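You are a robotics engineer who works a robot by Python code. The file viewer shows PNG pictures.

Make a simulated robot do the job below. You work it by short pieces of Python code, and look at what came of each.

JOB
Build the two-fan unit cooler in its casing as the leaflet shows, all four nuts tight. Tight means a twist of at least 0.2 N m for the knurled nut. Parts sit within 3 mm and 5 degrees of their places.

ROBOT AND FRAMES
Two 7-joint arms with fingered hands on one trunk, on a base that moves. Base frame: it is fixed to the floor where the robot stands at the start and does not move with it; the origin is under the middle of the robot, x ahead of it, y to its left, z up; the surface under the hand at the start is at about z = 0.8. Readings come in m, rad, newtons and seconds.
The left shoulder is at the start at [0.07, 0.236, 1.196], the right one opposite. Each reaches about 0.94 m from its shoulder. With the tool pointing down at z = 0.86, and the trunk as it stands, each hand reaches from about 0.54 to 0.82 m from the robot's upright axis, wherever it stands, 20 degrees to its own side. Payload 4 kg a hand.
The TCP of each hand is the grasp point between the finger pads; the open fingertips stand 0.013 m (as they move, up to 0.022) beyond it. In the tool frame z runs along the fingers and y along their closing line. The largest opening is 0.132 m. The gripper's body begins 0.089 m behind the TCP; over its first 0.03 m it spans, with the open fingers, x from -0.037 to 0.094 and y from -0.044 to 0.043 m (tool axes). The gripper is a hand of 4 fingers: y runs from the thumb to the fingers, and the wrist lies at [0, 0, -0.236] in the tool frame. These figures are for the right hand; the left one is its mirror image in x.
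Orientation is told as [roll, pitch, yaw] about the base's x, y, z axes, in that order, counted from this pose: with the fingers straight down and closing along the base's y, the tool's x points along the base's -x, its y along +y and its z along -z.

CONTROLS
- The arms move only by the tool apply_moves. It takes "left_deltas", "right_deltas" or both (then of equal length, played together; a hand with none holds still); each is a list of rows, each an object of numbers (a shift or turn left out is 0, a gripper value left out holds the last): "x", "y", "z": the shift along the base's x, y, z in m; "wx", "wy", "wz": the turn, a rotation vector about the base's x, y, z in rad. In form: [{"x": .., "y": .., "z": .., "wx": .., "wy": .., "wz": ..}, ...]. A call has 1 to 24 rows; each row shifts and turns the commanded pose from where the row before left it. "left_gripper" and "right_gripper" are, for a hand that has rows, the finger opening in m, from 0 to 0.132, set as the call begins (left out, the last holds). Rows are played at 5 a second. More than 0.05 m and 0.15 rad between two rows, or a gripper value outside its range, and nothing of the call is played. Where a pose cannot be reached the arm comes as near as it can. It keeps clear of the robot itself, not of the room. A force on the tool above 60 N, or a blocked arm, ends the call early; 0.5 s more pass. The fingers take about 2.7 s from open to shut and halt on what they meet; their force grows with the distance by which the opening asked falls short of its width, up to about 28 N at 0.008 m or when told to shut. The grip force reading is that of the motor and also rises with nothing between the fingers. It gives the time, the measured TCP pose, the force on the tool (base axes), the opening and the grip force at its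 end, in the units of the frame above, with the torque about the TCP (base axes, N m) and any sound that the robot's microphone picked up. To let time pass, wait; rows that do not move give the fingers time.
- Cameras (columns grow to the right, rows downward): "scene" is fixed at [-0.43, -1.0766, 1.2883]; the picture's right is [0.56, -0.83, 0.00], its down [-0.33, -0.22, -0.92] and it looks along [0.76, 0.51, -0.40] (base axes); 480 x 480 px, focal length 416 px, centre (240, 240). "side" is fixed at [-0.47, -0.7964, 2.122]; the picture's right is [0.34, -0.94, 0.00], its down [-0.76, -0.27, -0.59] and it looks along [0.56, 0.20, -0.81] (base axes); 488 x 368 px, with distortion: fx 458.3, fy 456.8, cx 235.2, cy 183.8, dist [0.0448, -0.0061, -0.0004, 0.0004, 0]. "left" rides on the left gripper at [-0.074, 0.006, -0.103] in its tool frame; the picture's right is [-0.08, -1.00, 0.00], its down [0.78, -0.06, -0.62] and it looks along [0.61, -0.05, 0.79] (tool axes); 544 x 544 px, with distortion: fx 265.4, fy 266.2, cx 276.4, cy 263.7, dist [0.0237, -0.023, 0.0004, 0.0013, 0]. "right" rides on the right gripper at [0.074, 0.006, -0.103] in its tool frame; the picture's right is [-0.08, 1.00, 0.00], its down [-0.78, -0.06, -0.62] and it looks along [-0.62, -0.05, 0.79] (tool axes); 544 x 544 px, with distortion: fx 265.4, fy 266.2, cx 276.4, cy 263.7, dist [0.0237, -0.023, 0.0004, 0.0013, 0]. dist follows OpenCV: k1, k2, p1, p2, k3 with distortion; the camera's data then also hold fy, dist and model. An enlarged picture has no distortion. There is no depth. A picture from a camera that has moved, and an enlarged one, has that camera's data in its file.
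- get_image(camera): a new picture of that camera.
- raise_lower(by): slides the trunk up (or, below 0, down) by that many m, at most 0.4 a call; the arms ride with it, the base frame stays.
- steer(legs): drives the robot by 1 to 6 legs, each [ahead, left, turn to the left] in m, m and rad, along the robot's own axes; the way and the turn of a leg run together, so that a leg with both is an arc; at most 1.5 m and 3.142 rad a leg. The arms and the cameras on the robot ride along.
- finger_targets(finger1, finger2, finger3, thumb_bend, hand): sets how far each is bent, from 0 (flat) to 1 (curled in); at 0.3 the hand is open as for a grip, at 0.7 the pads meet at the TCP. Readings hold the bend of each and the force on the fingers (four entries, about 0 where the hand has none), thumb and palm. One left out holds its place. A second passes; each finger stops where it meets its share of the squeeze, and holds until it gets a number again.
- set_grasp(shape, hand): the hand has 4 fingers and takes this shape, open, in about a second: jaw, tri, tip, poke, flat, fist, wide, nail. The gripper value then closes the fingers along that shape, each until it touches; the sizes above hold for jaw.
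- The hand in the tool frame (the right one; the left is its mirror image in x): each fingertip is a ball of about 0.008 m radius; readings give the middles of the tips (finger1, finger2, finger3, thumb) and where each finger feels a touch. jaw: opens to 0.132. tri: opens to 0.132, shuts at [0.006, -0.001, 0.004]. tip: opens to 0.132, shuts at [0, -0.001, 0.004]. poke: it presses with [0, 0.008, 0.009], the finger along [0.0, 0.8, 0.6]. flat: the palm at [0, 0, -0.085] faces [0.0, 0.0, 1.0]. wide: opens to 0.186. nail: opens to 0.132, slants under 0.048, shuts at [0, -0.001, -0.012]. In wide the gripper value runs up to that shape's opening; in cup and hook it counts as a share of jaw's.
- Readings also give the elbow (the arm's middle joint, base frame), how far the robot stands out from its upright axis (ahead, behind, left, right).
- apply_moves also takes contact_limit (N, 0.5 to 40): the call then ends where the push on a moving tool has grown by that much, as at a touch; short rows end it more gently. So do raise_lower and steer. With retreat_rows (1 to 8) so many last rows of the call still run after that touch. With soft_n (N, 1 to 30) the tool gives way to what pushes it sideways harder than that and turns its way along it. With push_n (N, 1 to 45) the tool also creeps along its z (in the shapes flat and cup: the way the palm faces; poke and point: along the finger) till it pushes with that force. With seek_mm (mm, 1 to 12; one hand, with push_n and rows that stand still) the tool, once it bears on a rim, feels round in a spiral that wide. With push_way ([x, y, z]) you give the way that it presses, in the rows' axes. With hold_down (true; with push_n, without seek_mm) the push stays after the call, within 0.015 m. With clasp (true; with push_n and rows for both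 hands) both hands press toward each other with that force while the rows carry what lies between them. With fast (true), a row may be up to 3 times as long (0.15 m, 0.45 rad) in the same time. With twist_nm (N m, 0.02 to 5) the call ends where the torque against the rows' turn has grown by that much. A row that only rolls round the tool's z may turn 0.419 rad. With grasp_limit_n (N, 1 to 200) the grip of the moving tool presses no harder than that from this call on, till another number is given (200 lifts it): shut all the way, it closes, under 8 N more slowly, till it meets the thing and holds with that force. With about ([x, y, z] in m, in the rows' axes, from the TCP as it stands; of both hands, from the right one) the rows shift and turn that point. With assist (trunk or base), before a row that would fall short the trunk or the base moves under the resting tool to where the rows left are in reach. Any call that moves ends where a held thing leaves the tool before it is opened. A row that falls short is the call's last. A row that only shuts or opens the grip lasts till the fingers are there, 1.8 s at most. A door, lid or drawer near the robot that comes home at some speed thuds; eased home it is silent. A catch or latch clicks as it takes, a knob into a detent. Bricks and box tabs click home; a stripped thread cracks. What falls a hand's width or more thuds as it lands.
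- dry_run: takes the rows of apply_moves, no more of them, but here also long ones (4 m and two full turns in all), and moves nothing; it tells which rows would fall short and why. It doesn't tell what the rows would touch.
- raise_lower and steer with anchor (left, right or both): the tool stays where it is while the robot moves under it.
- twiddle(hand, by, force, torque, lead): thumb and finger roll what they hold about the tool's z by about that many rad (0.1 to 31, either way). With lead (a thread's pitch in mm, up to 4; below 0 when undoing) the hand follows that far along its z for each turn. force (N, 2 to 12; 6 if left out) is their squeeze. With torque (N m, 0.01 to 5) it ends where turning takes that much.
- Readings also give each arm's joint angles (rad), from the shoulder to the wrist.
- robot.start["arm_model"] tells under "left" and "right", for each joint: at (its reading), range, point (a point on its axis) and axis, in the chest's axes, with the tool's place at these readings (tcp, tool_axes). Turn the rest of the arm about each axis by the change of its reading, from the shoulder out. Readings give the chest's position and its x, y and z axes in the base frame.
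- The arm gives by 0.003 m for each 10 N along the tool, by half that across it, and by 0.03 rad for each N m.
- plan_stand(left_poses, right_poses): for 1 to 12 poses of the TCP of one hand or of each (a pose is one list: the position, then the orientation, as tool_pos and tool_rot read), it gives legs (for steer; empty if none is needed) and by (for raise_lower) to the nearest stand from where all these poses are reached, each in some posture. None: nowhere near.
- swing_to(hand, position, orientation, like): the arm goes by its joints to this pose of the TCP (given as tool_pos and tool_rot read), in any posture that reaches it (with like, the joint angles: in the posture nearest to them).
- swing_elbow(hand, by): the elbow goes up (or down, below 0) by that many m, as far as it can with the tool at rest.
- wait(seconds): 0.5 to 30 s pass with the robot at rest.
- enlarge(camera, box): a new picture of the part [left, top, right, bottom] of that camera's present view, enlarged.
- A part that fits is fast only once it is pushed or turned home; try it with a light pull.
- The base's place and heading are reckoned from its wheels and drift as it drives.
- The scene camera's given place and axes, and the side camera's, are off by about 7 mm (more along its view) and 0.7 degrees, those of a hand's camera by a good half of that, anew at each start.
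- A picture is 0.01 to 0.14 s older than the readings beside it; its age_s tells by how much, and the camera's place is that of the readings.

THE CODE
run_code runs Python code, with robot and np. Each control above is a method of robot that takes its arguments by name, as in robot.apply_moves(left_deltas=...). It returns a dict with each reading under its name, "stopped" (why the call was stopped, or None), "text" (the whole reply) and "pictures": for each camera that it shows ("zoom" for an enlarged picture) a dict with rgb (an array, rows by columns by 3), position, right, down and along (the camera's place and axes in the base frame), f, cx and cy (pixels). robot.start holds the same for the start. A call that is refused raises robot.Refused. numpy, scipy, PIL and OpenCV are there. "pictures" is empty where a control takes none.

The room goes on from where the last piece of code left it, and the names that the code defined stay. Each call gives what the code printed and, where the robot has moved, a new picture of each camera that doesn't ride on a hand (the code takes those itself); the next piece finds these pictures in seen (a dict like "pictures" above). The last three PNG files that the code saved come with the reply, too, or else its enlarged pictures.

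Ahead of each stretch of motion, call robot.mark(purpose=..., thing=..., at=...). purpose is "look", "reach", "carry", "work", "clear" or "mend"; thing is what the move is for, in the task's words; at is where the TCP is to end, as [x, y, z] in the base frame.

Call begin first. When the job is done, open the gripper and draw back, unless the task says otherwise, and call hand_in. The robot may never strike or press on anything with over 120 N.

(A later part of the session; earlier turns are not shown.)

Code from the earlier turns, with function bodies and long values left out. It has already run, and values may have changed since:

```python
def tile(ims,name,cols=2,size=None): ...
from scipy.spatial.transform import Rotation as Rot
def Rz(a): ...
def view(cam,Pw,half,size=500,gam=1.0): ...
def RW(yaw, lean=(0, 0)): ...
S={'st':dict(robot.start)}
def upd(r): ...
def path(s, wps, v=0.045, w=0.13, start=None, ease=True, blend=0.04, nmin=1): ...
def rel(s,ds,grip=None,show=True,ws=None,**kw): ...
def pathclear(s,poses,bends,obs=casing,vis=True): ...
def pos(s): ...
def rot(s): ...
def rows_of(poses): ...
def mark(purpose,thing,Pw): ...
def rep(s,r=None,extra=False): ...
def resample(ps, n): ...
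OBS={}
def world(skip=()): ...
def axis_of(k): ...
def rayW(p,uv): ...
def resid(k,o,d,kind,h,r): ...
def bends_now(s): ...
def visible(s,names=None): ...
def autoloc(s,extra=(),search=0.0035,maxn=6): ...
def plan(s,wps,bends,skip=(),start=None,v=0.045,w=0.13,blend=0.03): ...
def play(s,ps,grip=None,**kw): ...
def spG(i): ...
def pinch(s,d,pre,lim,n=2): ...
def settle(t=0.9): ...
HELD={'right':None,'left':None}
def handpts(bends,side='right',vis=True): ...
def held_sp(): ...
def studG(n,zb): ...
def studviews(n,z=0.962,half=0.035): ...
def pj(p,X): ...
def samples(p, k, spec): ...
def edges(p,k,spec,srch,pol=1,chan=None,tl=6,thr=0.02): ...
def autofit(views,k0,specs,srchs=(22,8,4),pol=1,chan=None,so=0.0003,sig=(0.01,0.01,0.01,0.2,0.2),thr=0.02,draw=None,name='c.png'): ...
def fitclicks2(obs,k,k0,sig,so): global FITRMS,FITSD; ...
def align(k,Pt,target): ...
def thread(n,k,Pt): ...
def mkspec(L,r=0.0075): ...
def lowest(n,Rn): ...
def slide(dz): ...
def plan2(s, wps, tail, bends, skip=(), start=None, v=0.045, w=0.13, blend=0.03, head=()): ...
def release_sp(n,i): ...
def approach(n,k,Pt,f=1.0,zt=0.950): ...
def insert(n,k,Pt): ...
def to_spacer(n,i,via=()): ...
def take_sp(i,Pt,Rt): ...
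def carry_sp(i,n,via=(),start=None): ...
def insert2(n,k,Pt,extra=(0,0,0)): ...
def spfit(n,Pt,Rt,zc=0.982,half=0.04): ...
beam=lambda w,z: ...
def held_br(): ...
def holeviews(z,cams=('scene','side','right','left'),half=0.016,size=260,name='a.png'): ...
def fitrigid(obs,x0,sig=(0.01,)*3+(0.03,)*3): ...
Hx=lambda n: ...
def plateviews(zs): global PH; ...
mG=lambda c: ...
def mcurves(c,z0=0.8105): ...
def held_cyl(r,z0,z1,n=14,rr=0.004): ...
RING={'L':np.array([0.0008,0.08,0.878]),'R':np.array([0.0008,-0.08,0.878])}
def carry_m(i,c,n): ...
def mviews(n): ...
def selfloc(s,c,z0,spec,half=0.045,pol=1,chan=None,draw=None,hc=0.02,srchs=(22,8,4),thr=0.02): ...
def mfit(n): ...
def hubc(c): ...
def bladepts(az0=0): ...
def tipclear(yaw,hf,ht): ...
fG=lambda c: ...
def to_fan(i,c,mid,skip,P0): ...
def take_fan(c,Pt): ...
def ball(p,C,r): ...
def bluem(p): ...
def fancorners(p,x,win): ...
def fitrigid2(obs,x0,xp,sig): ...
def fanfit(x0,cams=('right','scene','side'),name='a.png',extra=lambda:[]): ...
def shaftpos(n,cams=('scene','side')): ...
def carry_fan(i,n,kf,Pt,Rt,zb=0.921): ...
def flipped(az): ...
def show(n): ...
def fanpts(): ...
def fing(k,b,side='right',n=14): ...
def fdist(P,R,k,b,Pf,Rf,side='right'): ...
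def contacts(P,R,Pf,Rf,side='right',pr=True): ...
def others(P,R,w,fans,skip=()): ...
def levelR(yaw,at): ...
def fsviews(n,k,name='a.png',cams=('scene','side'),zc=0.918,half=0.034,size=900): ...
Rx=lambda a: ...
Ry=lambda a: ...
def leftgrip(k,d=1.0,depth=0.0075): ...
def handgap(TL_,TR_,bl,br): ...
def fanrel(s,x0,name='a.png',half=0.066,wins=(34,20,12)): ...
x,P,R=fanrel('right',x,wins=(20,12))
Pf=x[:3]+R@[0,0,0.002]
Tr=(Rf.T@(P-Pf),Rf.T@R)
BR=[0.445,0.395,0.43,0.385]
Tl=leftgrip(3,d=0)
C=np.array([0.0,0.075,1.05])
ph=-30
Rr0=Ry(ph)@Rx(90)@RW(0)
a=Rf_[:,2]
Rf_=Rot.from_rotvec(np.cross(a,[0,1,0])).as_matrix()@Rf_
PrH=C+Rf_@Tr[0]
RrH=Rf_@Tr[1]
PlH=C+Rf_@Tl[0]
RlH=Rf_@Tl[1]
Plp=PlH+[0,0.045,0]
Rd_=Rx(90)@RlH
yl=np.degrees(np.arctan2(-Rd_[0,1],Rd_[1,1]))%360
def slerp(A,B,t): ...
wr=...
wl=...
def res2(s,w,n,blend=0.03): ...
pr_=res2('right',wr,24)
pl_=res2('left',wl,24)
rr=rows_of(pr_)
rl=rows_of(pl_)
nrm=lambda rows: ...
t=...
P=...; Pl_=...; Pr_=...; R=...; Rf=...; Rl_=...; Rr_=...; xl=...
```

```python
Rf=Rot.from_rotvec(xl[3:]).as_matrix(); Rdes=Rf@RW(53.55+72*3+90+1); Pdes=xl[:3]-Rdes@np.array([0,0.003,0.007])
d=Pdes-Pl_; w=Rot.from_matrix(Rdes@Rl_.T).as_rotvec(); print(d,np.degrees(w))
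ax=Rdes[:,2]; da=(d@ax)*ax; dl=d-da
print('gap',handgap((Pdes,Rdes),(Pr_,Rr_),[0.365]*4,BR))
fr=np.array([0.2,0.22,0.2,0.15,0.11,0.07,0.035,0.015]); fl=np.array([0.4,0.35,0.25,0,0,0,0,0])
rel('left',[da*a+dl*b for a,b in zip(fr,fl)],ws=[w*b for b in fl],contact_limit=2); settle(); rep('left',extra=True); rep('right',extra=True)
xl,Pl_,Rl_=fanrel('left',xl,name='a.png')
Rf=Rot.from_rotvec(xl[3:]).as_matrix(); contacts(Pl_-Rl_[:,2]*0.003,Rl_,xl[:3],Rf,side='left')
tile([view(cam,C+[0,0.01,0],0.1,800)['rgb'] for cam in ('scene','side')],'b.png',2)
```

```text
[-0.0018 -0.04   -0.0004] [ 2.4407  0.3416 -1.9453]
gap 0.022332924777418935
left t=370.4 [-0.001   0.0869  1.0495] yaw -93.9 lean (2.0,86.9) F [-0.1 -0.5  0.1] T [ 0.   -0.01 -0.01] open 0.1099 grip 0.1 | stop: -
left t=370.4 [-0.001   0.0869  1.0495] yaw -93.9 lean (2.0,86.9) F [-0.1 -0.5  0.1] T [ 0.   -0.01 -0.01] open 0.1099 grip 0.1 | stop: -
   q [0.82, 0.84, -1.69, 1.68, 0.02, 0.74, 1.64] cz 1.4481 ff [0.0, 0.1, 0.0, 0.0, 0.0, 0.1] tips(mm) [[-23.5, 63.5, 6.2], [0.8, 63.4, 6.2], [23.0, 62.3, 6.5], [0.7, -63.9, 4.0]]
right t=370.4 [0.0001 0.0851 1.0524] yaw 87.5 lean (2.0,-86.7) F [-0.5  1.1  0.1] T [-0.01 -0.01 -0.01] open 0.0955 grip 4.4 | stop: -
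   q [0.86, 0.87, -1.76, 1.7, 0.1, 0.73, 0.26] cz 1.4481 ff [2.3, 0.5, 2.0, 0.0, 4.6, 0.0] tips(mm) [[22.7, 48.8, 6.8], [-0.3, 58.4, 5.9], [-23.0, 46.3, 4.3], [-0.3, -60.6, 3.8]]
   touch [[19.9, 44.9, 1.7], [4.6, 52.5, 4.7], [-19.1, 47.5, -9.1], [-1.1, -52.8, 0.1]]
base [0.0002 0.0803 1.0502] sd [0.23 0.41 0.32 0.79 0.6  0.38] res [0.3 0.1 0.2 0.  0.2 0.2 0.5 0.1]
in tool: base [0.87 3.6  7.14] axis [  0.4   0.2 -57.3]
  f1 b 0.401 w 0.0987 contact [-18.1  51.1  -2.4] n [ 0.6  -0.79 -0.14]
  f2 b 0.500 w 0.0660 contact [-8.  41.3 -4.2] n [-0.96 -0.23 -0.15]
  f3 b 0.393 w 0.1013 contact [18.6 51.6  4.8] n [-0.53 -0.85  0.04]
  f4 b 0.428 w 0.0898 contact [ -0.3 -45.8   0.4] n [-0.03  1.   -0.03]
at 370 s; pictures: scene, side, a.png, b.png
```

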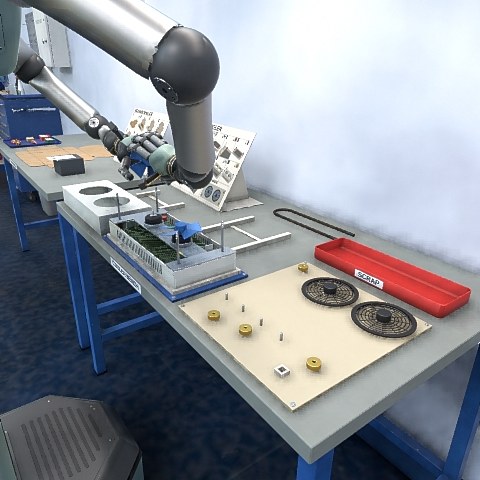

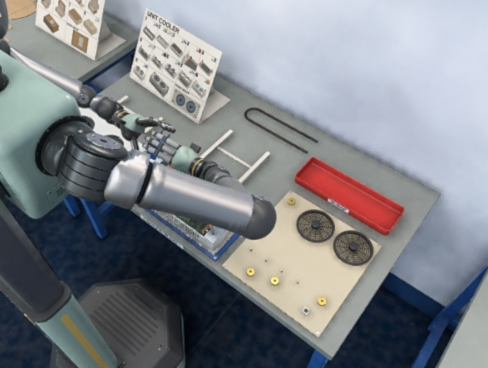

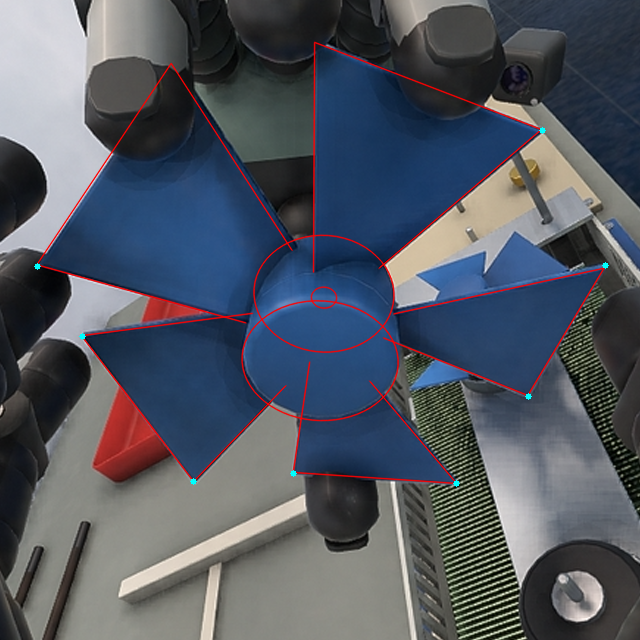

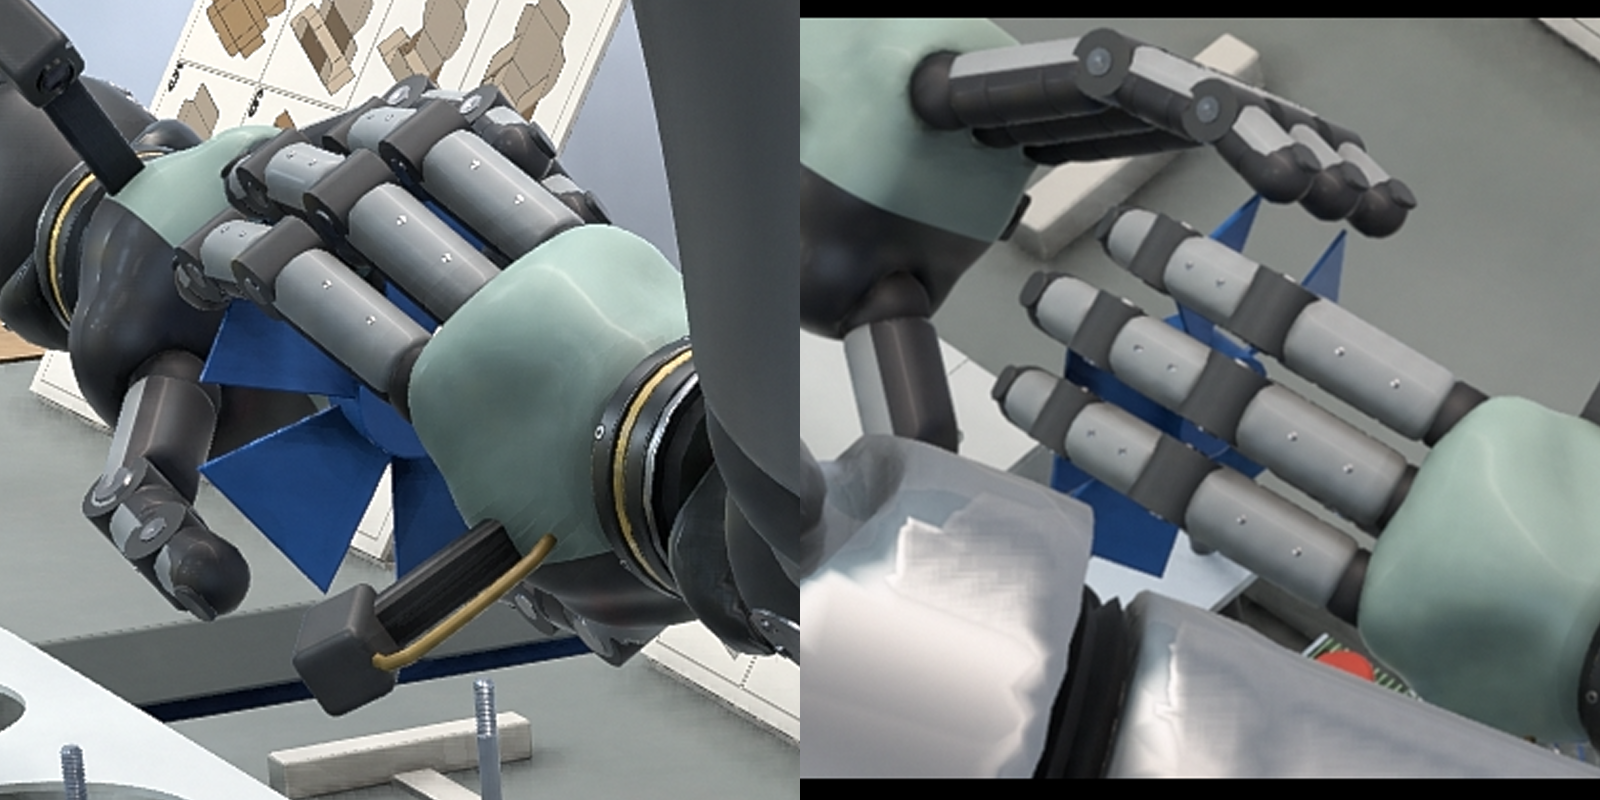

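```python
rel('left',[Rl_@np.array([0.0007,0.0003,0.0008])],grasp_limit_n=10)
r=upd(robot.finger_targets(hand='left',finger1=0.47,finger3=0.465,thumb_bend=0.50)); upd(robot.wait(seconds=1.2)); rep('left',extra=True); print(S['last']['left_bend']); rep('right',extra=True)
xl,Pl_,Rl_=fanrel('left',xl,name='a.png',wins=(20,12))
```

```text
left t=370.8 [-0.0017  0.0853  1.0476] yaw -93.9 lean (2.0,86.9) F [-0.2  0.8 -0.1] T [0.01 0.01 0.  ] open 0.1099 grip 0.1 | stop: -
left t=373.1 [-0.0018  0.0854  1.0473] yaw -94.1 lean (2.2,86.7) F [-1.7 -0.6 -0.1] T [-0.01  0.01 -0.01] open 0.0949 grip 3.9 | stop: -
   q [0.82, 0.84, -1.69, 1.67, 0.02, 0.74, 1.64] cz 1.4481 ff [1.4, 0.1, 1.3, 0.1, 4.6, 0.0] tips(mm) [[-22.9, 52.7, 6.1], [0.8, 63.4, 6.2], [23.0, 56.6, 5.9], [0.1, -54.4, 6.4]]
   meanF [-1.2  0.   0.2]   touch [[-20.3, 49.7, -3.0], None, [19.1, 50.4, 3.5], [0.2, -46.9, 2.7]]
[0.42, 0.37, 0.41, 0.4]
right t=373.1 [0.0003 0.0852 1.0526] yaw 87.7 lean (2.1,-86.7) F [ 1.5 -0.1  0.9] T [-0.02 -0.01  0.  ] open 0.0954 grip 4.5 | stop: -
   q [0.86, 0.87, -1.76, 1.7, 0.1, 0.73, 0.26] cz 1.4481 ff [1.7, 0.7, 2.7, 0.1, 4.3, 0.1] tips(mm) [[22.7, 48.8, 6.8], [-0.3, 58.4, 5.9], [-23.0, 46.3, 4.3], [-0.3, -60.6, 3.8]]
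   meanF [1.5 0.2 0.4]   touch [[20.0, 44.1, 2.0], [3.8, 52.2, 4.1], [-19.9, 47.6, -7.7], [-1.0, -53.2, 0.1]]
base [0.0018 0.0796 1.0507] sd [0.37 0.74 0.66 1.57 1.13 0.57] res [0.1 0.1 0.2 0.3 0.2]
in tool: base [0.01 4.35 6.83] axis [ -0.3  -1.4 -57.3]
at 373 s; pictures: scene, side, a.png
```

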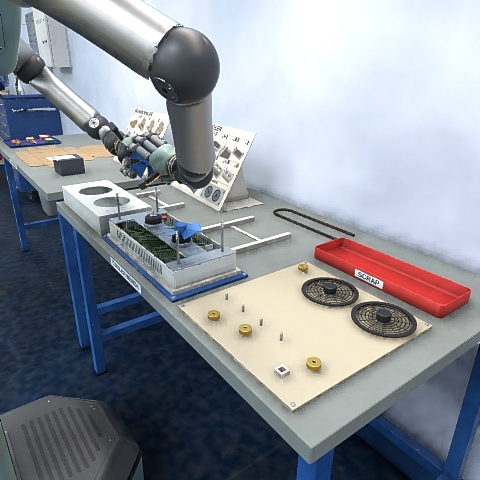

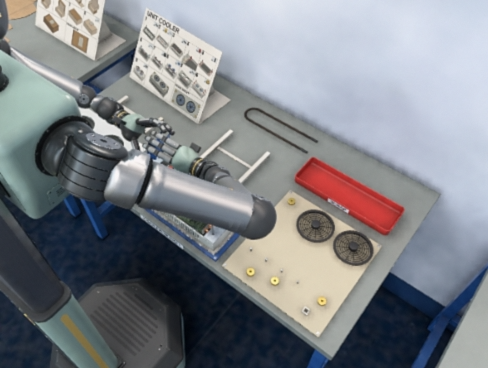

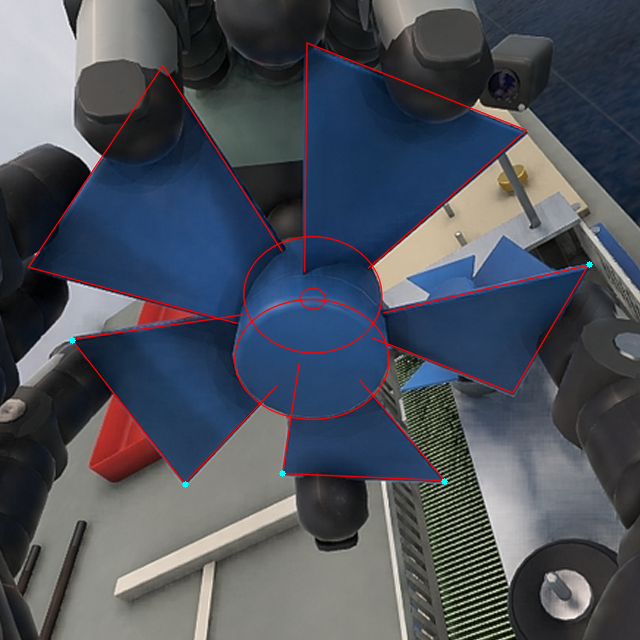

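```python
rel('right',[(0,0,0)],grip=0.12); upd(robot.wait(seconds=0.8)); rep('right',extra=True); rep('left',extra=True); print(S['last']['left_bend'])
xl,Pl_,Rl_=fanrel('left',xl,name='a.png',wins=(20,12))
```

```text
right t=374.9 [0.0001 0.0851 1.0524] yaw 87.5 lean (2.0,-86.7) F [-0.4  0.1  1.1] T [ 0.01 -0.02  0.  ] open 0.1201 grip 0.0 | stop: -
right t=375.7 [0.     0.0852 1.0525] yaw 87.5 lean (2.0,-86.7) F [-0.1 -0.8  0.1] T [ 0.02 -0.02 -0.03] open 0.1196 grip 0.0 | stop: -
   q [0.86, 0.87, -1.76, 1.7, 0.1, 0.73, 0.26] cz 1.4481 ff [0.1, 0.0, 0.1, 0.0, 0.1, 0.0] tips(mm) [[22.5, 67.0, 5.6], [-0.1, 67.2, 4.9], [-22.3, 67.5, 5.1], [0.6, -68.9, 2.8]]
   meanF [-0.1 -0.1 -0.1]left t=375.7 [-0.0017  0.0854  1.0475] yaw -93.9 lean (2.1,86.8) F [0.1 0.5 0.2] T [0.01 0.01 0.02] open 0.0947 grip 3.7 | stop: -
   q [0.82, 0.84, -1.69, 1.67, 0.02, 0.74, 1.64] cz 1.4481 ff [1.8, 0.0, 1.7, 0.0, 3.9, 0.0] tips(mm) [[-23.2, 54.0, 5.6], [0.8, 63.4, 6.2], [23.0, 56.6, 5.9], [0.1, -52.6, 5.9]]
   meanF [ 0.1 -0.1 -0.1]   touch [[-20.0, 50.9, -2.1], None, [19.7, 51.4, 3.9], [0.2, -46.5, 1.3]]
[0.42, 0.37, 0.41, 0.4]
base [0.0028 0.0797 1.0512] sd [0.2  0.43 0.29 0.56 0.56 0.39] res [0.3 0.1 0.1 0.1 0.2 0.3 0.3 0.2 0.6]
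in tool: base [0.21 5.15 6.75] axis [ -0.5  -1.2 -57.3]
at 376 s; pictures: scene, side, a.png
```

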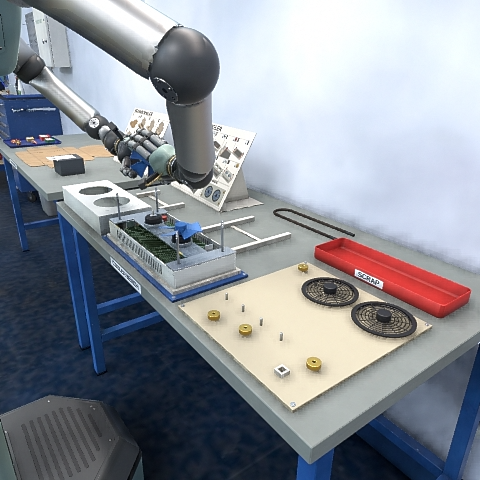

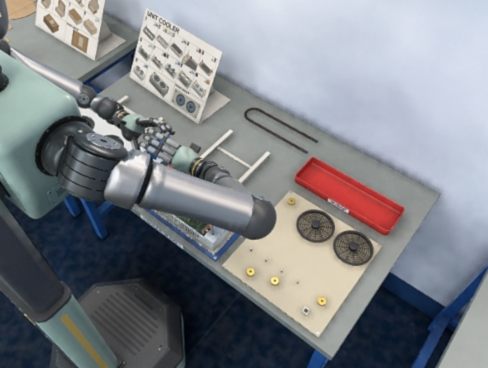

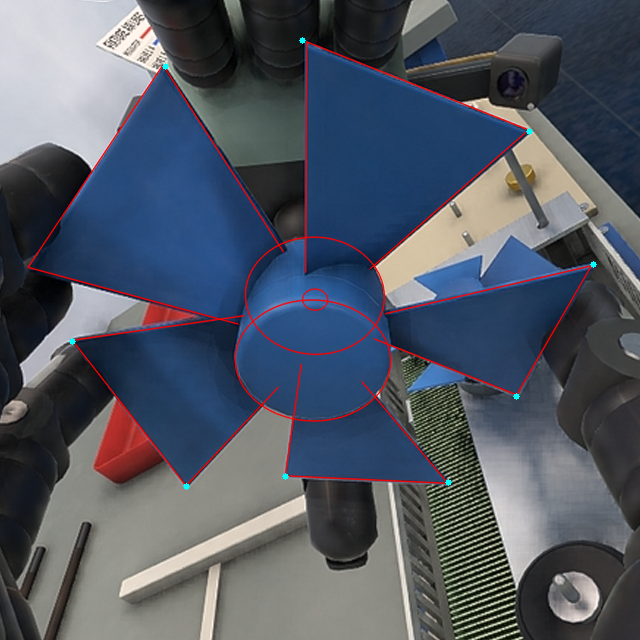

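```python
Rf=Rot.from_rotvec(xl[3:]).as_matrix(); btl=Rl_.T@(xl[:3]-Pl_)+[0,0,0.0025]; atl=Rl_.T@Rf[:,2]; RfT=Rl_.T@Rf
Rn=levelR(231,atl); Hl=np.r_[RING['L'][:2]-[0.001,0.001],0.927]-Rn@btl
HELD['right']=None; HELD['left']=held_cyl(0.054,-0.012,0.010,n=24); HELD['left']=(HELD['left'][0]+[0,0.006,0],HELD['left'][1])
Pr_,Rr_=pos('right'),rot('right'); Pl0,Rl0=pos('left'),rot('left')
Pw=np.array([-0.0699,-0.3382,0.985]); Rw_=RW(90)
yr=60
wr=[(Pr_-Rr_[:,2]*0.07,Rr_)]+[((Pr_-Rr_[:,2]*0.07)*(1-t)+Pw*t+[0,0,0.03*np.sin(np.pi*t)],slerp(Rr_,Rw_,t)) for t in (0.25,0.5,0.75,1)]
pr_=res2('right',wr,24,blend=0.02)
tl=[0.009,0.006,0.003,0.001]; top=Hl+[0,0,sum(tl)]
pl_=[(Pl0,Rl0)]*4+res2('left',[(np.array([Pl0[0],Pl0[1]+0.003,1.03]),slerp(Rl0,Rn,0.6)),(top+[0,0,0.025],Rn),(top,Rn)],16,blend=0.02)
for dz in tl: pl_.append((pl_[-1][0]-[0,0,dz],Rn))
rr=rows_of(pr_); rl=rows_of(pl_); print(len(rr),len(rl)); print(nrm(rr),nrm(rl))
print(pathclear('right',pr_,[0.34]*4,obs=world()),pathclear('left',pl_,[0.41,0.37,0.41,0.42],obs=world(('mLs',))))
print([round(handgap(a,b,[0.41,0.37,0.41,0.42],[0.34]*4),3) for a,b in zip(pl_[:10],pr_[:10])])
t=robot.dry_run(left_deltas=rl,right_deltas=rr)['text'].split('\n')[0]; print(t)
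```

```text
24 24
(array([0.014, 0.028, 0.026, 0.019, 0.018, 0.018, 0.018, 0.018, 0.018, 0.018, 0.018, 0.018, 0.018, 0.018, 0.018, 0.018, 0.018, 0.018, 0.019, 0.019, 0.019,
       0.019, 0.019, 0.01 ]), array([0.  , 0.  , 0.  , 0.08, 0.09, 0.09, 0.09, 0.09, 0.09, 0.09, 0.09, 0.09, 0.09, 0.09, 0.09, 0.09, 0.09, 0.09, 0.09, 0.09, 0.09, 0.09, 0.09, 0.04])) (array([0.   , 0.   , 0.   , 0.   , 0.001, 0.002, 0.002, 0.002, 0.002, 0.002, 0.002, 0.002, 0.003, 0.008, 0.009, 0.009, 0.009, 0.009, 0.016, 0.016, 0.009,
       0.006, 0.003, 0.001]), array([0.  , 0.  , 0.  , 0.  , 0.05, 0.11, 0.11, 0.11, 0.11, 0.11, 0.11, 0.11, 0.11, 0.11, 0.11, 0.11, 0.11, 0.11, 0.08, 0.  , 0.  , 0.  , 0.  , 0.  ]))
(0.0647, 'studFR', 71, array([-0.0328, -0.1571,  1.0505])) (0.0394, 'mL', 138, array([-0.0036,  0.0818,  0.9364]))
[np.float64(0.026), np.float64(0.031), np.float64(0.038), np.float64(0.055), np.float64(0.07), np.float64(0.083), np.float64(0.094), np.float64(0.105), np.float64(0.117), np.float64(0.129)]
every row is in reach
at 376 s; pictures: scene, side
```

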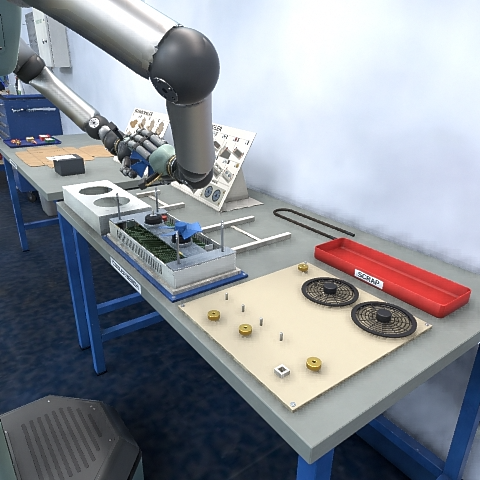

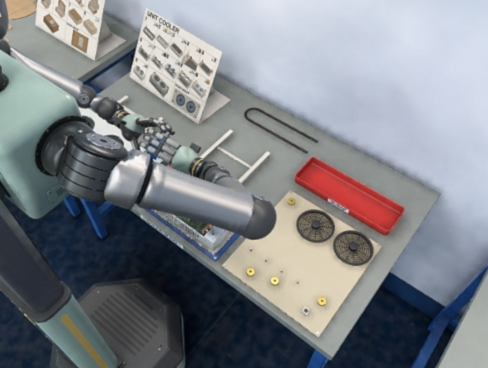

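```python
Pw=np.array([-0.0472,-0.4145,0.97])
wr=[(Pr_-Rr_[:,2]*0.07,Rr_)]+[((Pr_-Rr_[:,2]*0.07)*(1-t)+Pw*t+[0,0,0.03*np.sin(np.pi*t)],slerp(Rr_,Rw_,t)) for t in (0.25,0.5,0.75,1)]
pr_=res2('right',wr,24,blend=0.02); rr=rows_of(pr_)
print(pathclear('right',pr_,[0.34]*4,obs=world()))
t=robot.dry_run(left_deltas=rl,right_deltas=rr)['text'].split('\n')[0]; print(t); assert 'every row' in t
mark('carry','fan 1',Hl-[0,0,0.029])
upd(robot.apply_moves(left_deltas=rl,right_deltas=rr)); settle(); rep('right',extra=True); rep('left',extra=True)
P,R=pos('left'),rot('left'); x0=np.r_[P+R@(btl-[0,0,0.0025]),Rot.from_matrix(R@RfT).as_rotvec()]
xl,Pl_,Rl_=fanrel('left',x0,name='c.png')
Rf=Rot.from_rotvec(xl[3:]).as_matrix(); az=np.arctan2(Rf[1,0],Rf[0,0]); k72=np.round(az/np.radians(72)); Rf=Rf@Rz(-k72*np.radians(72))
xx,kk=fanfit(np.r_[xl[:3]+[0.001,0.001,-0.002],Rot.from_matrix(Rf).as_rotvec()],cams=('scene','side'),name='b.png')
PV=fsviews('L',kk)
```

```text
(0.0531, 'studFR', 71, array([-0.0193, -0.1733,  1.0459]))
every row is in reach
right t=381.7 [-0.0477 -0.4145  0.9695] yaw 90.1 lean (0.2,0.1) F [ 0.2 -0.2  0.4] T [-0.04  0.04 -0.01] open 0.1196 grip 0.0 | stop: -
   q [1.61, 1.49, -2.16, 1.85, -1.04, -0.14, -1.23] cz 1.4457 ff [0.1, 0.0, 0.0, 0.1, 0.1, 0.0] tips(mm) [[22.5, 67.0, 5.6], [-0.1, 67.2, 4.9], [-22.3, 67.5, 5.1], [0.6, -68.9, 2.8]]
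left t=381.7 [-0.0033  0.0817  0.9389] yaw -129.1 lean (1.4,-0.2) F [-0.2 -0.6  0.1] T [-0.    0.03 -0.03] open 0.0946 grip 3.8 | stop: -
   q [1.37, 0.13, -1.96, 1.66, -1.18, -0.22, 2.4] cz 1.4457 ff [2.1, 0.0, 1.8, 0.0, 3.8, 0.0] tips(mm) [[-23.2, 54.0, 5.6], [0.8, 63.4, 6.2], [23.0, 56.6, 5.9], [0.1, -52.6, 5.9]]
   touch [[-20.4, 50.8, -1.5], None, [19.4, 51.1, 4.6], [-0.6, -46.0, 2.7]]
base [0.0003 0.0797 0.9313] sd [0.21 0.27 0.46 0.58 0.55 0.21] res [0.4 1.3 0.2 0.1 0.  0.2 0.1 0.6 0.3 0.4]
in tool: base [-0.3   5.27  6.5 ] axis [ -0.2  -1.3 -57.3]
base [0.0006 0.0818 0.9294] tilt [-0.7 -0.3] yaw 14.3 sd [0.45 0.7  0.44 0.38 0.6  0.3 ] res [0.3 0.  0.4 0. ]
at 382 s; pictures: scene, side, c.png, b.png, a.png
```

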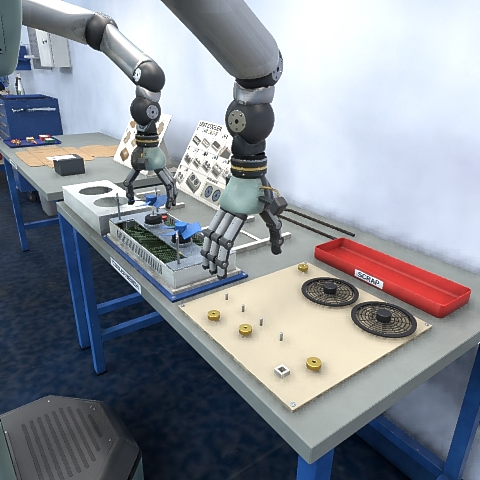

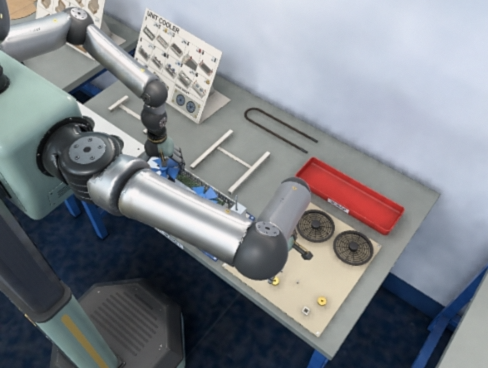

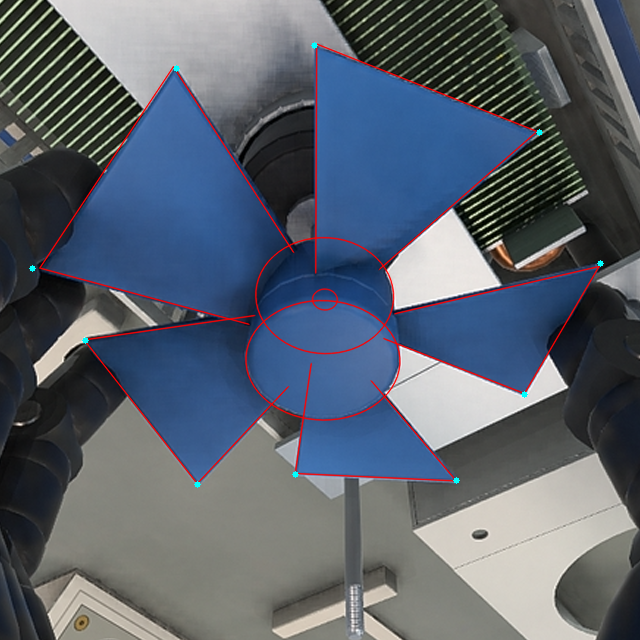

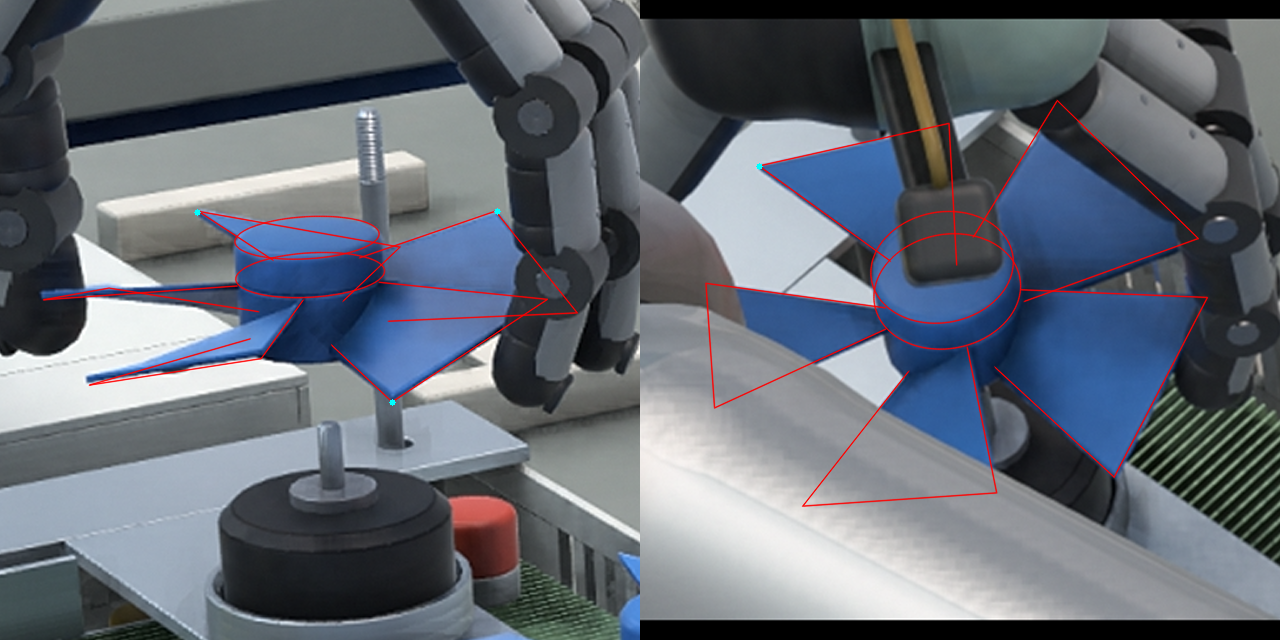

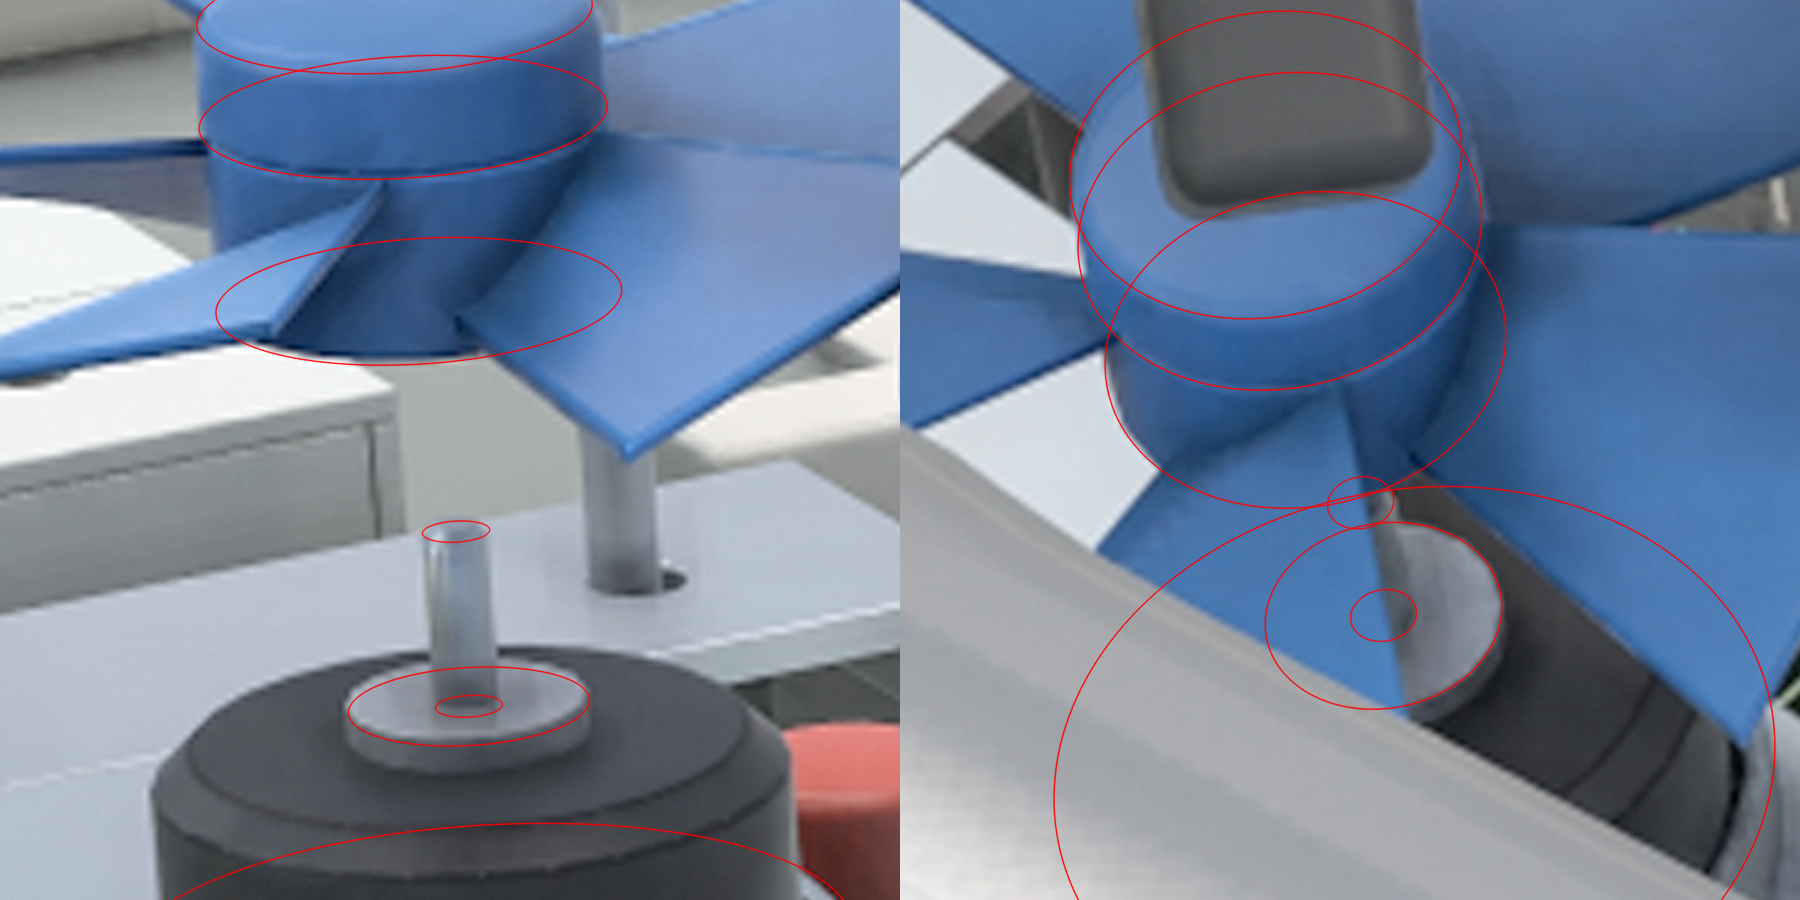

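```python
kf=np.r_[0.0008,0.0816,0.9296,np.radians(-0.5),np.radians(-0.1)]
d,w=align(kf,pos('left'),np.r_[RING['L'][:2],0.916]); print(d,np.degrees(w))
rel('left',[d*0.45,d*0.3,d*0.17,d*0.08],ws=[w*0.45,w*0.3,w*0.17,w*0.08]); settle()
xx,kk=fanfit(xx+np.r_[d,0,0,0],cams=('scene','side'),name='b.png')
PV=fsviews('L',kk)
```

```text
[ 0.0006 -0.0018 -0.0136] [-0.1  0.5  0. ]
left t=382.9 [-0.0029  0.081   0.9257] yaw -129.1 lean (1.4,-0.2) F [ 0.4 -0.6 -0.3] T [-0.02  0.02  0.  ] open 0.0946 grip 3.8 | stop: -
base [0.0007 0.0797 0.9168] tilt [-0.5 -0.3] yaw 14.3 sd [0.37 0.58 0.42 0.35 0.59 0.26] res [0.1 0.2 0.3 0.4 0.3]
at 383 s; pictures: scene, side, b.png, a.png
```

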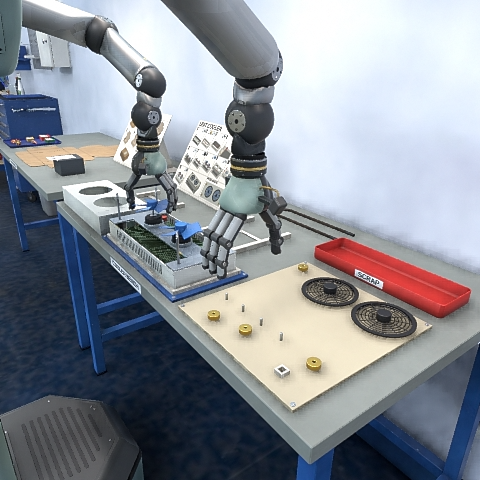

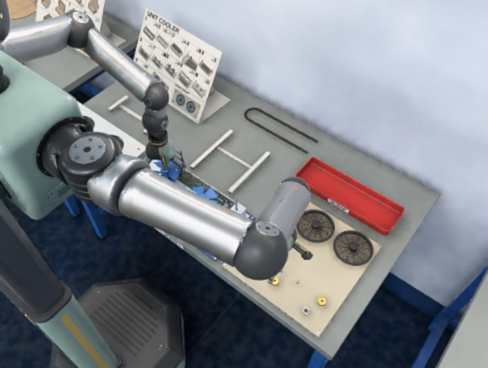

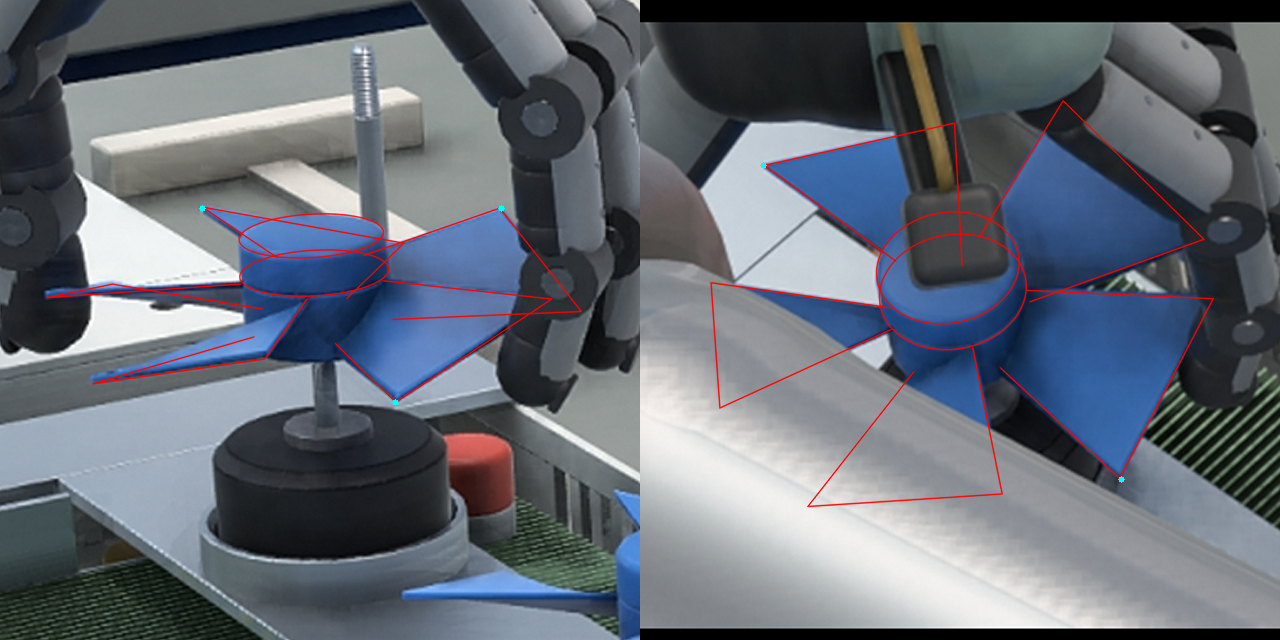

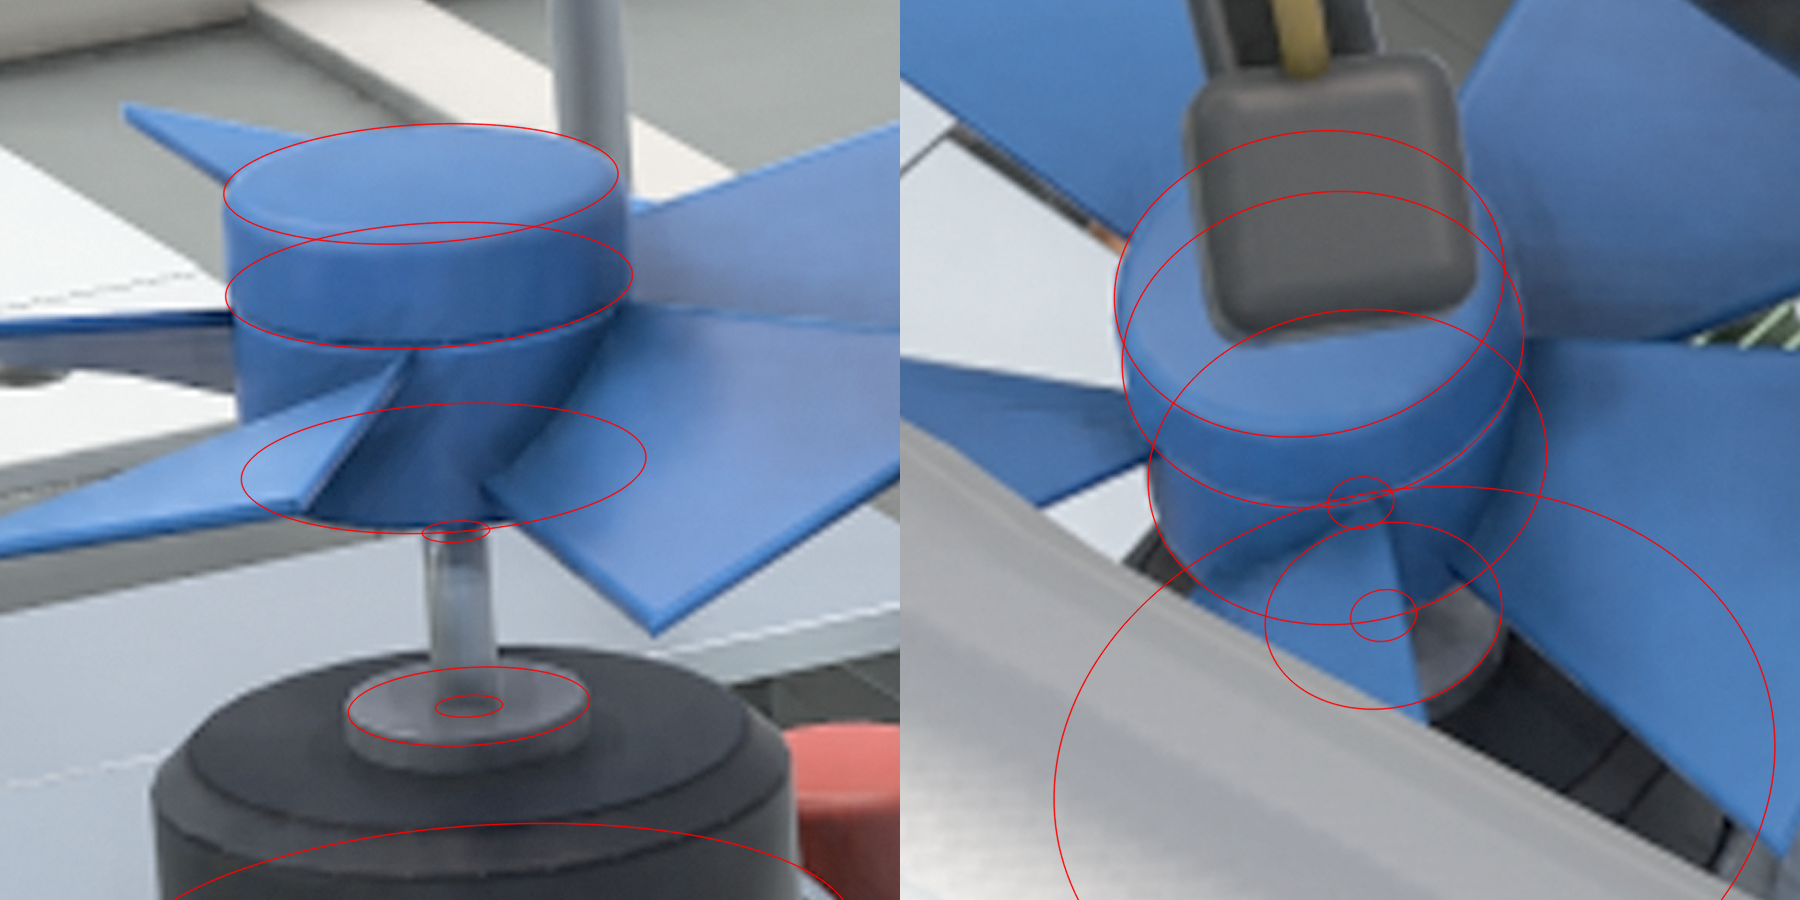

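```python
rel('left',[(0.0003,0,-0.0015)]+[(0,0,-0.0015)]*4+[(0,0,-0.002)]*4+[(0,0,-0.0012)]*3,contact_limit=2.2); settle(); rep('left',extra=True)
xx,kk=fanfit(np.r_[xx[:2],pos('left')[2]-0.009,xx[3:]],cams=('scene','side'),name='b.png')
PV=fsviews('L',kk,zc=0.905)
```

```text
left t=386.1 [-0.0026  0.0794  0.9062] yaw -129.2 lean (1.4,-0.3) F [0.4 0.6 0.6] T [0.02 0.04 0.05] open 0.0942 grip 4.2 | stop: stopped in row 12 (left hand): the force on the tool changed by as much as was asked; the commanded pose now l
left t=386.1 [-0.0026  0.0794  0.9062] yaw -129.2 lean (1.4,-0.3) F [0.4 0.6 0.6] T [0.02 0.04 0.05] open 0.0942 grip 4.2 | stop: stopped in row 12 (left hand): the force on the tool changed by as much as was asked; the commanded pose now l
   q [1.31, 0.11, -1.99, 1.57, -1.13, -0.24, 2.34] cz 1.4457 ff [2.1, 0.1, 1.6, 0.0, 3.7, 0.0] tips(mm) [[-23.2, 54.0, 5.6], [0.8, 63.4, 6.2], [23.0, 56.6, 5.9], [0.1, -52.6, 5.9]]
   touch [[-20.4, 52.2, -3.7], None, [18.9, 51.5, 2.6], [0.3, -46.0, 2.2]]
base [0.0014 0.0801 0.8992] tilt [-1.3 -0.6] yaw 13.9 sd [0.46 0.71 0.46 0.39 0.62 0.31] res [0.3 0.  0.4 0. ]
at 386 s; pictures: scene, side, b.png, a.png
```

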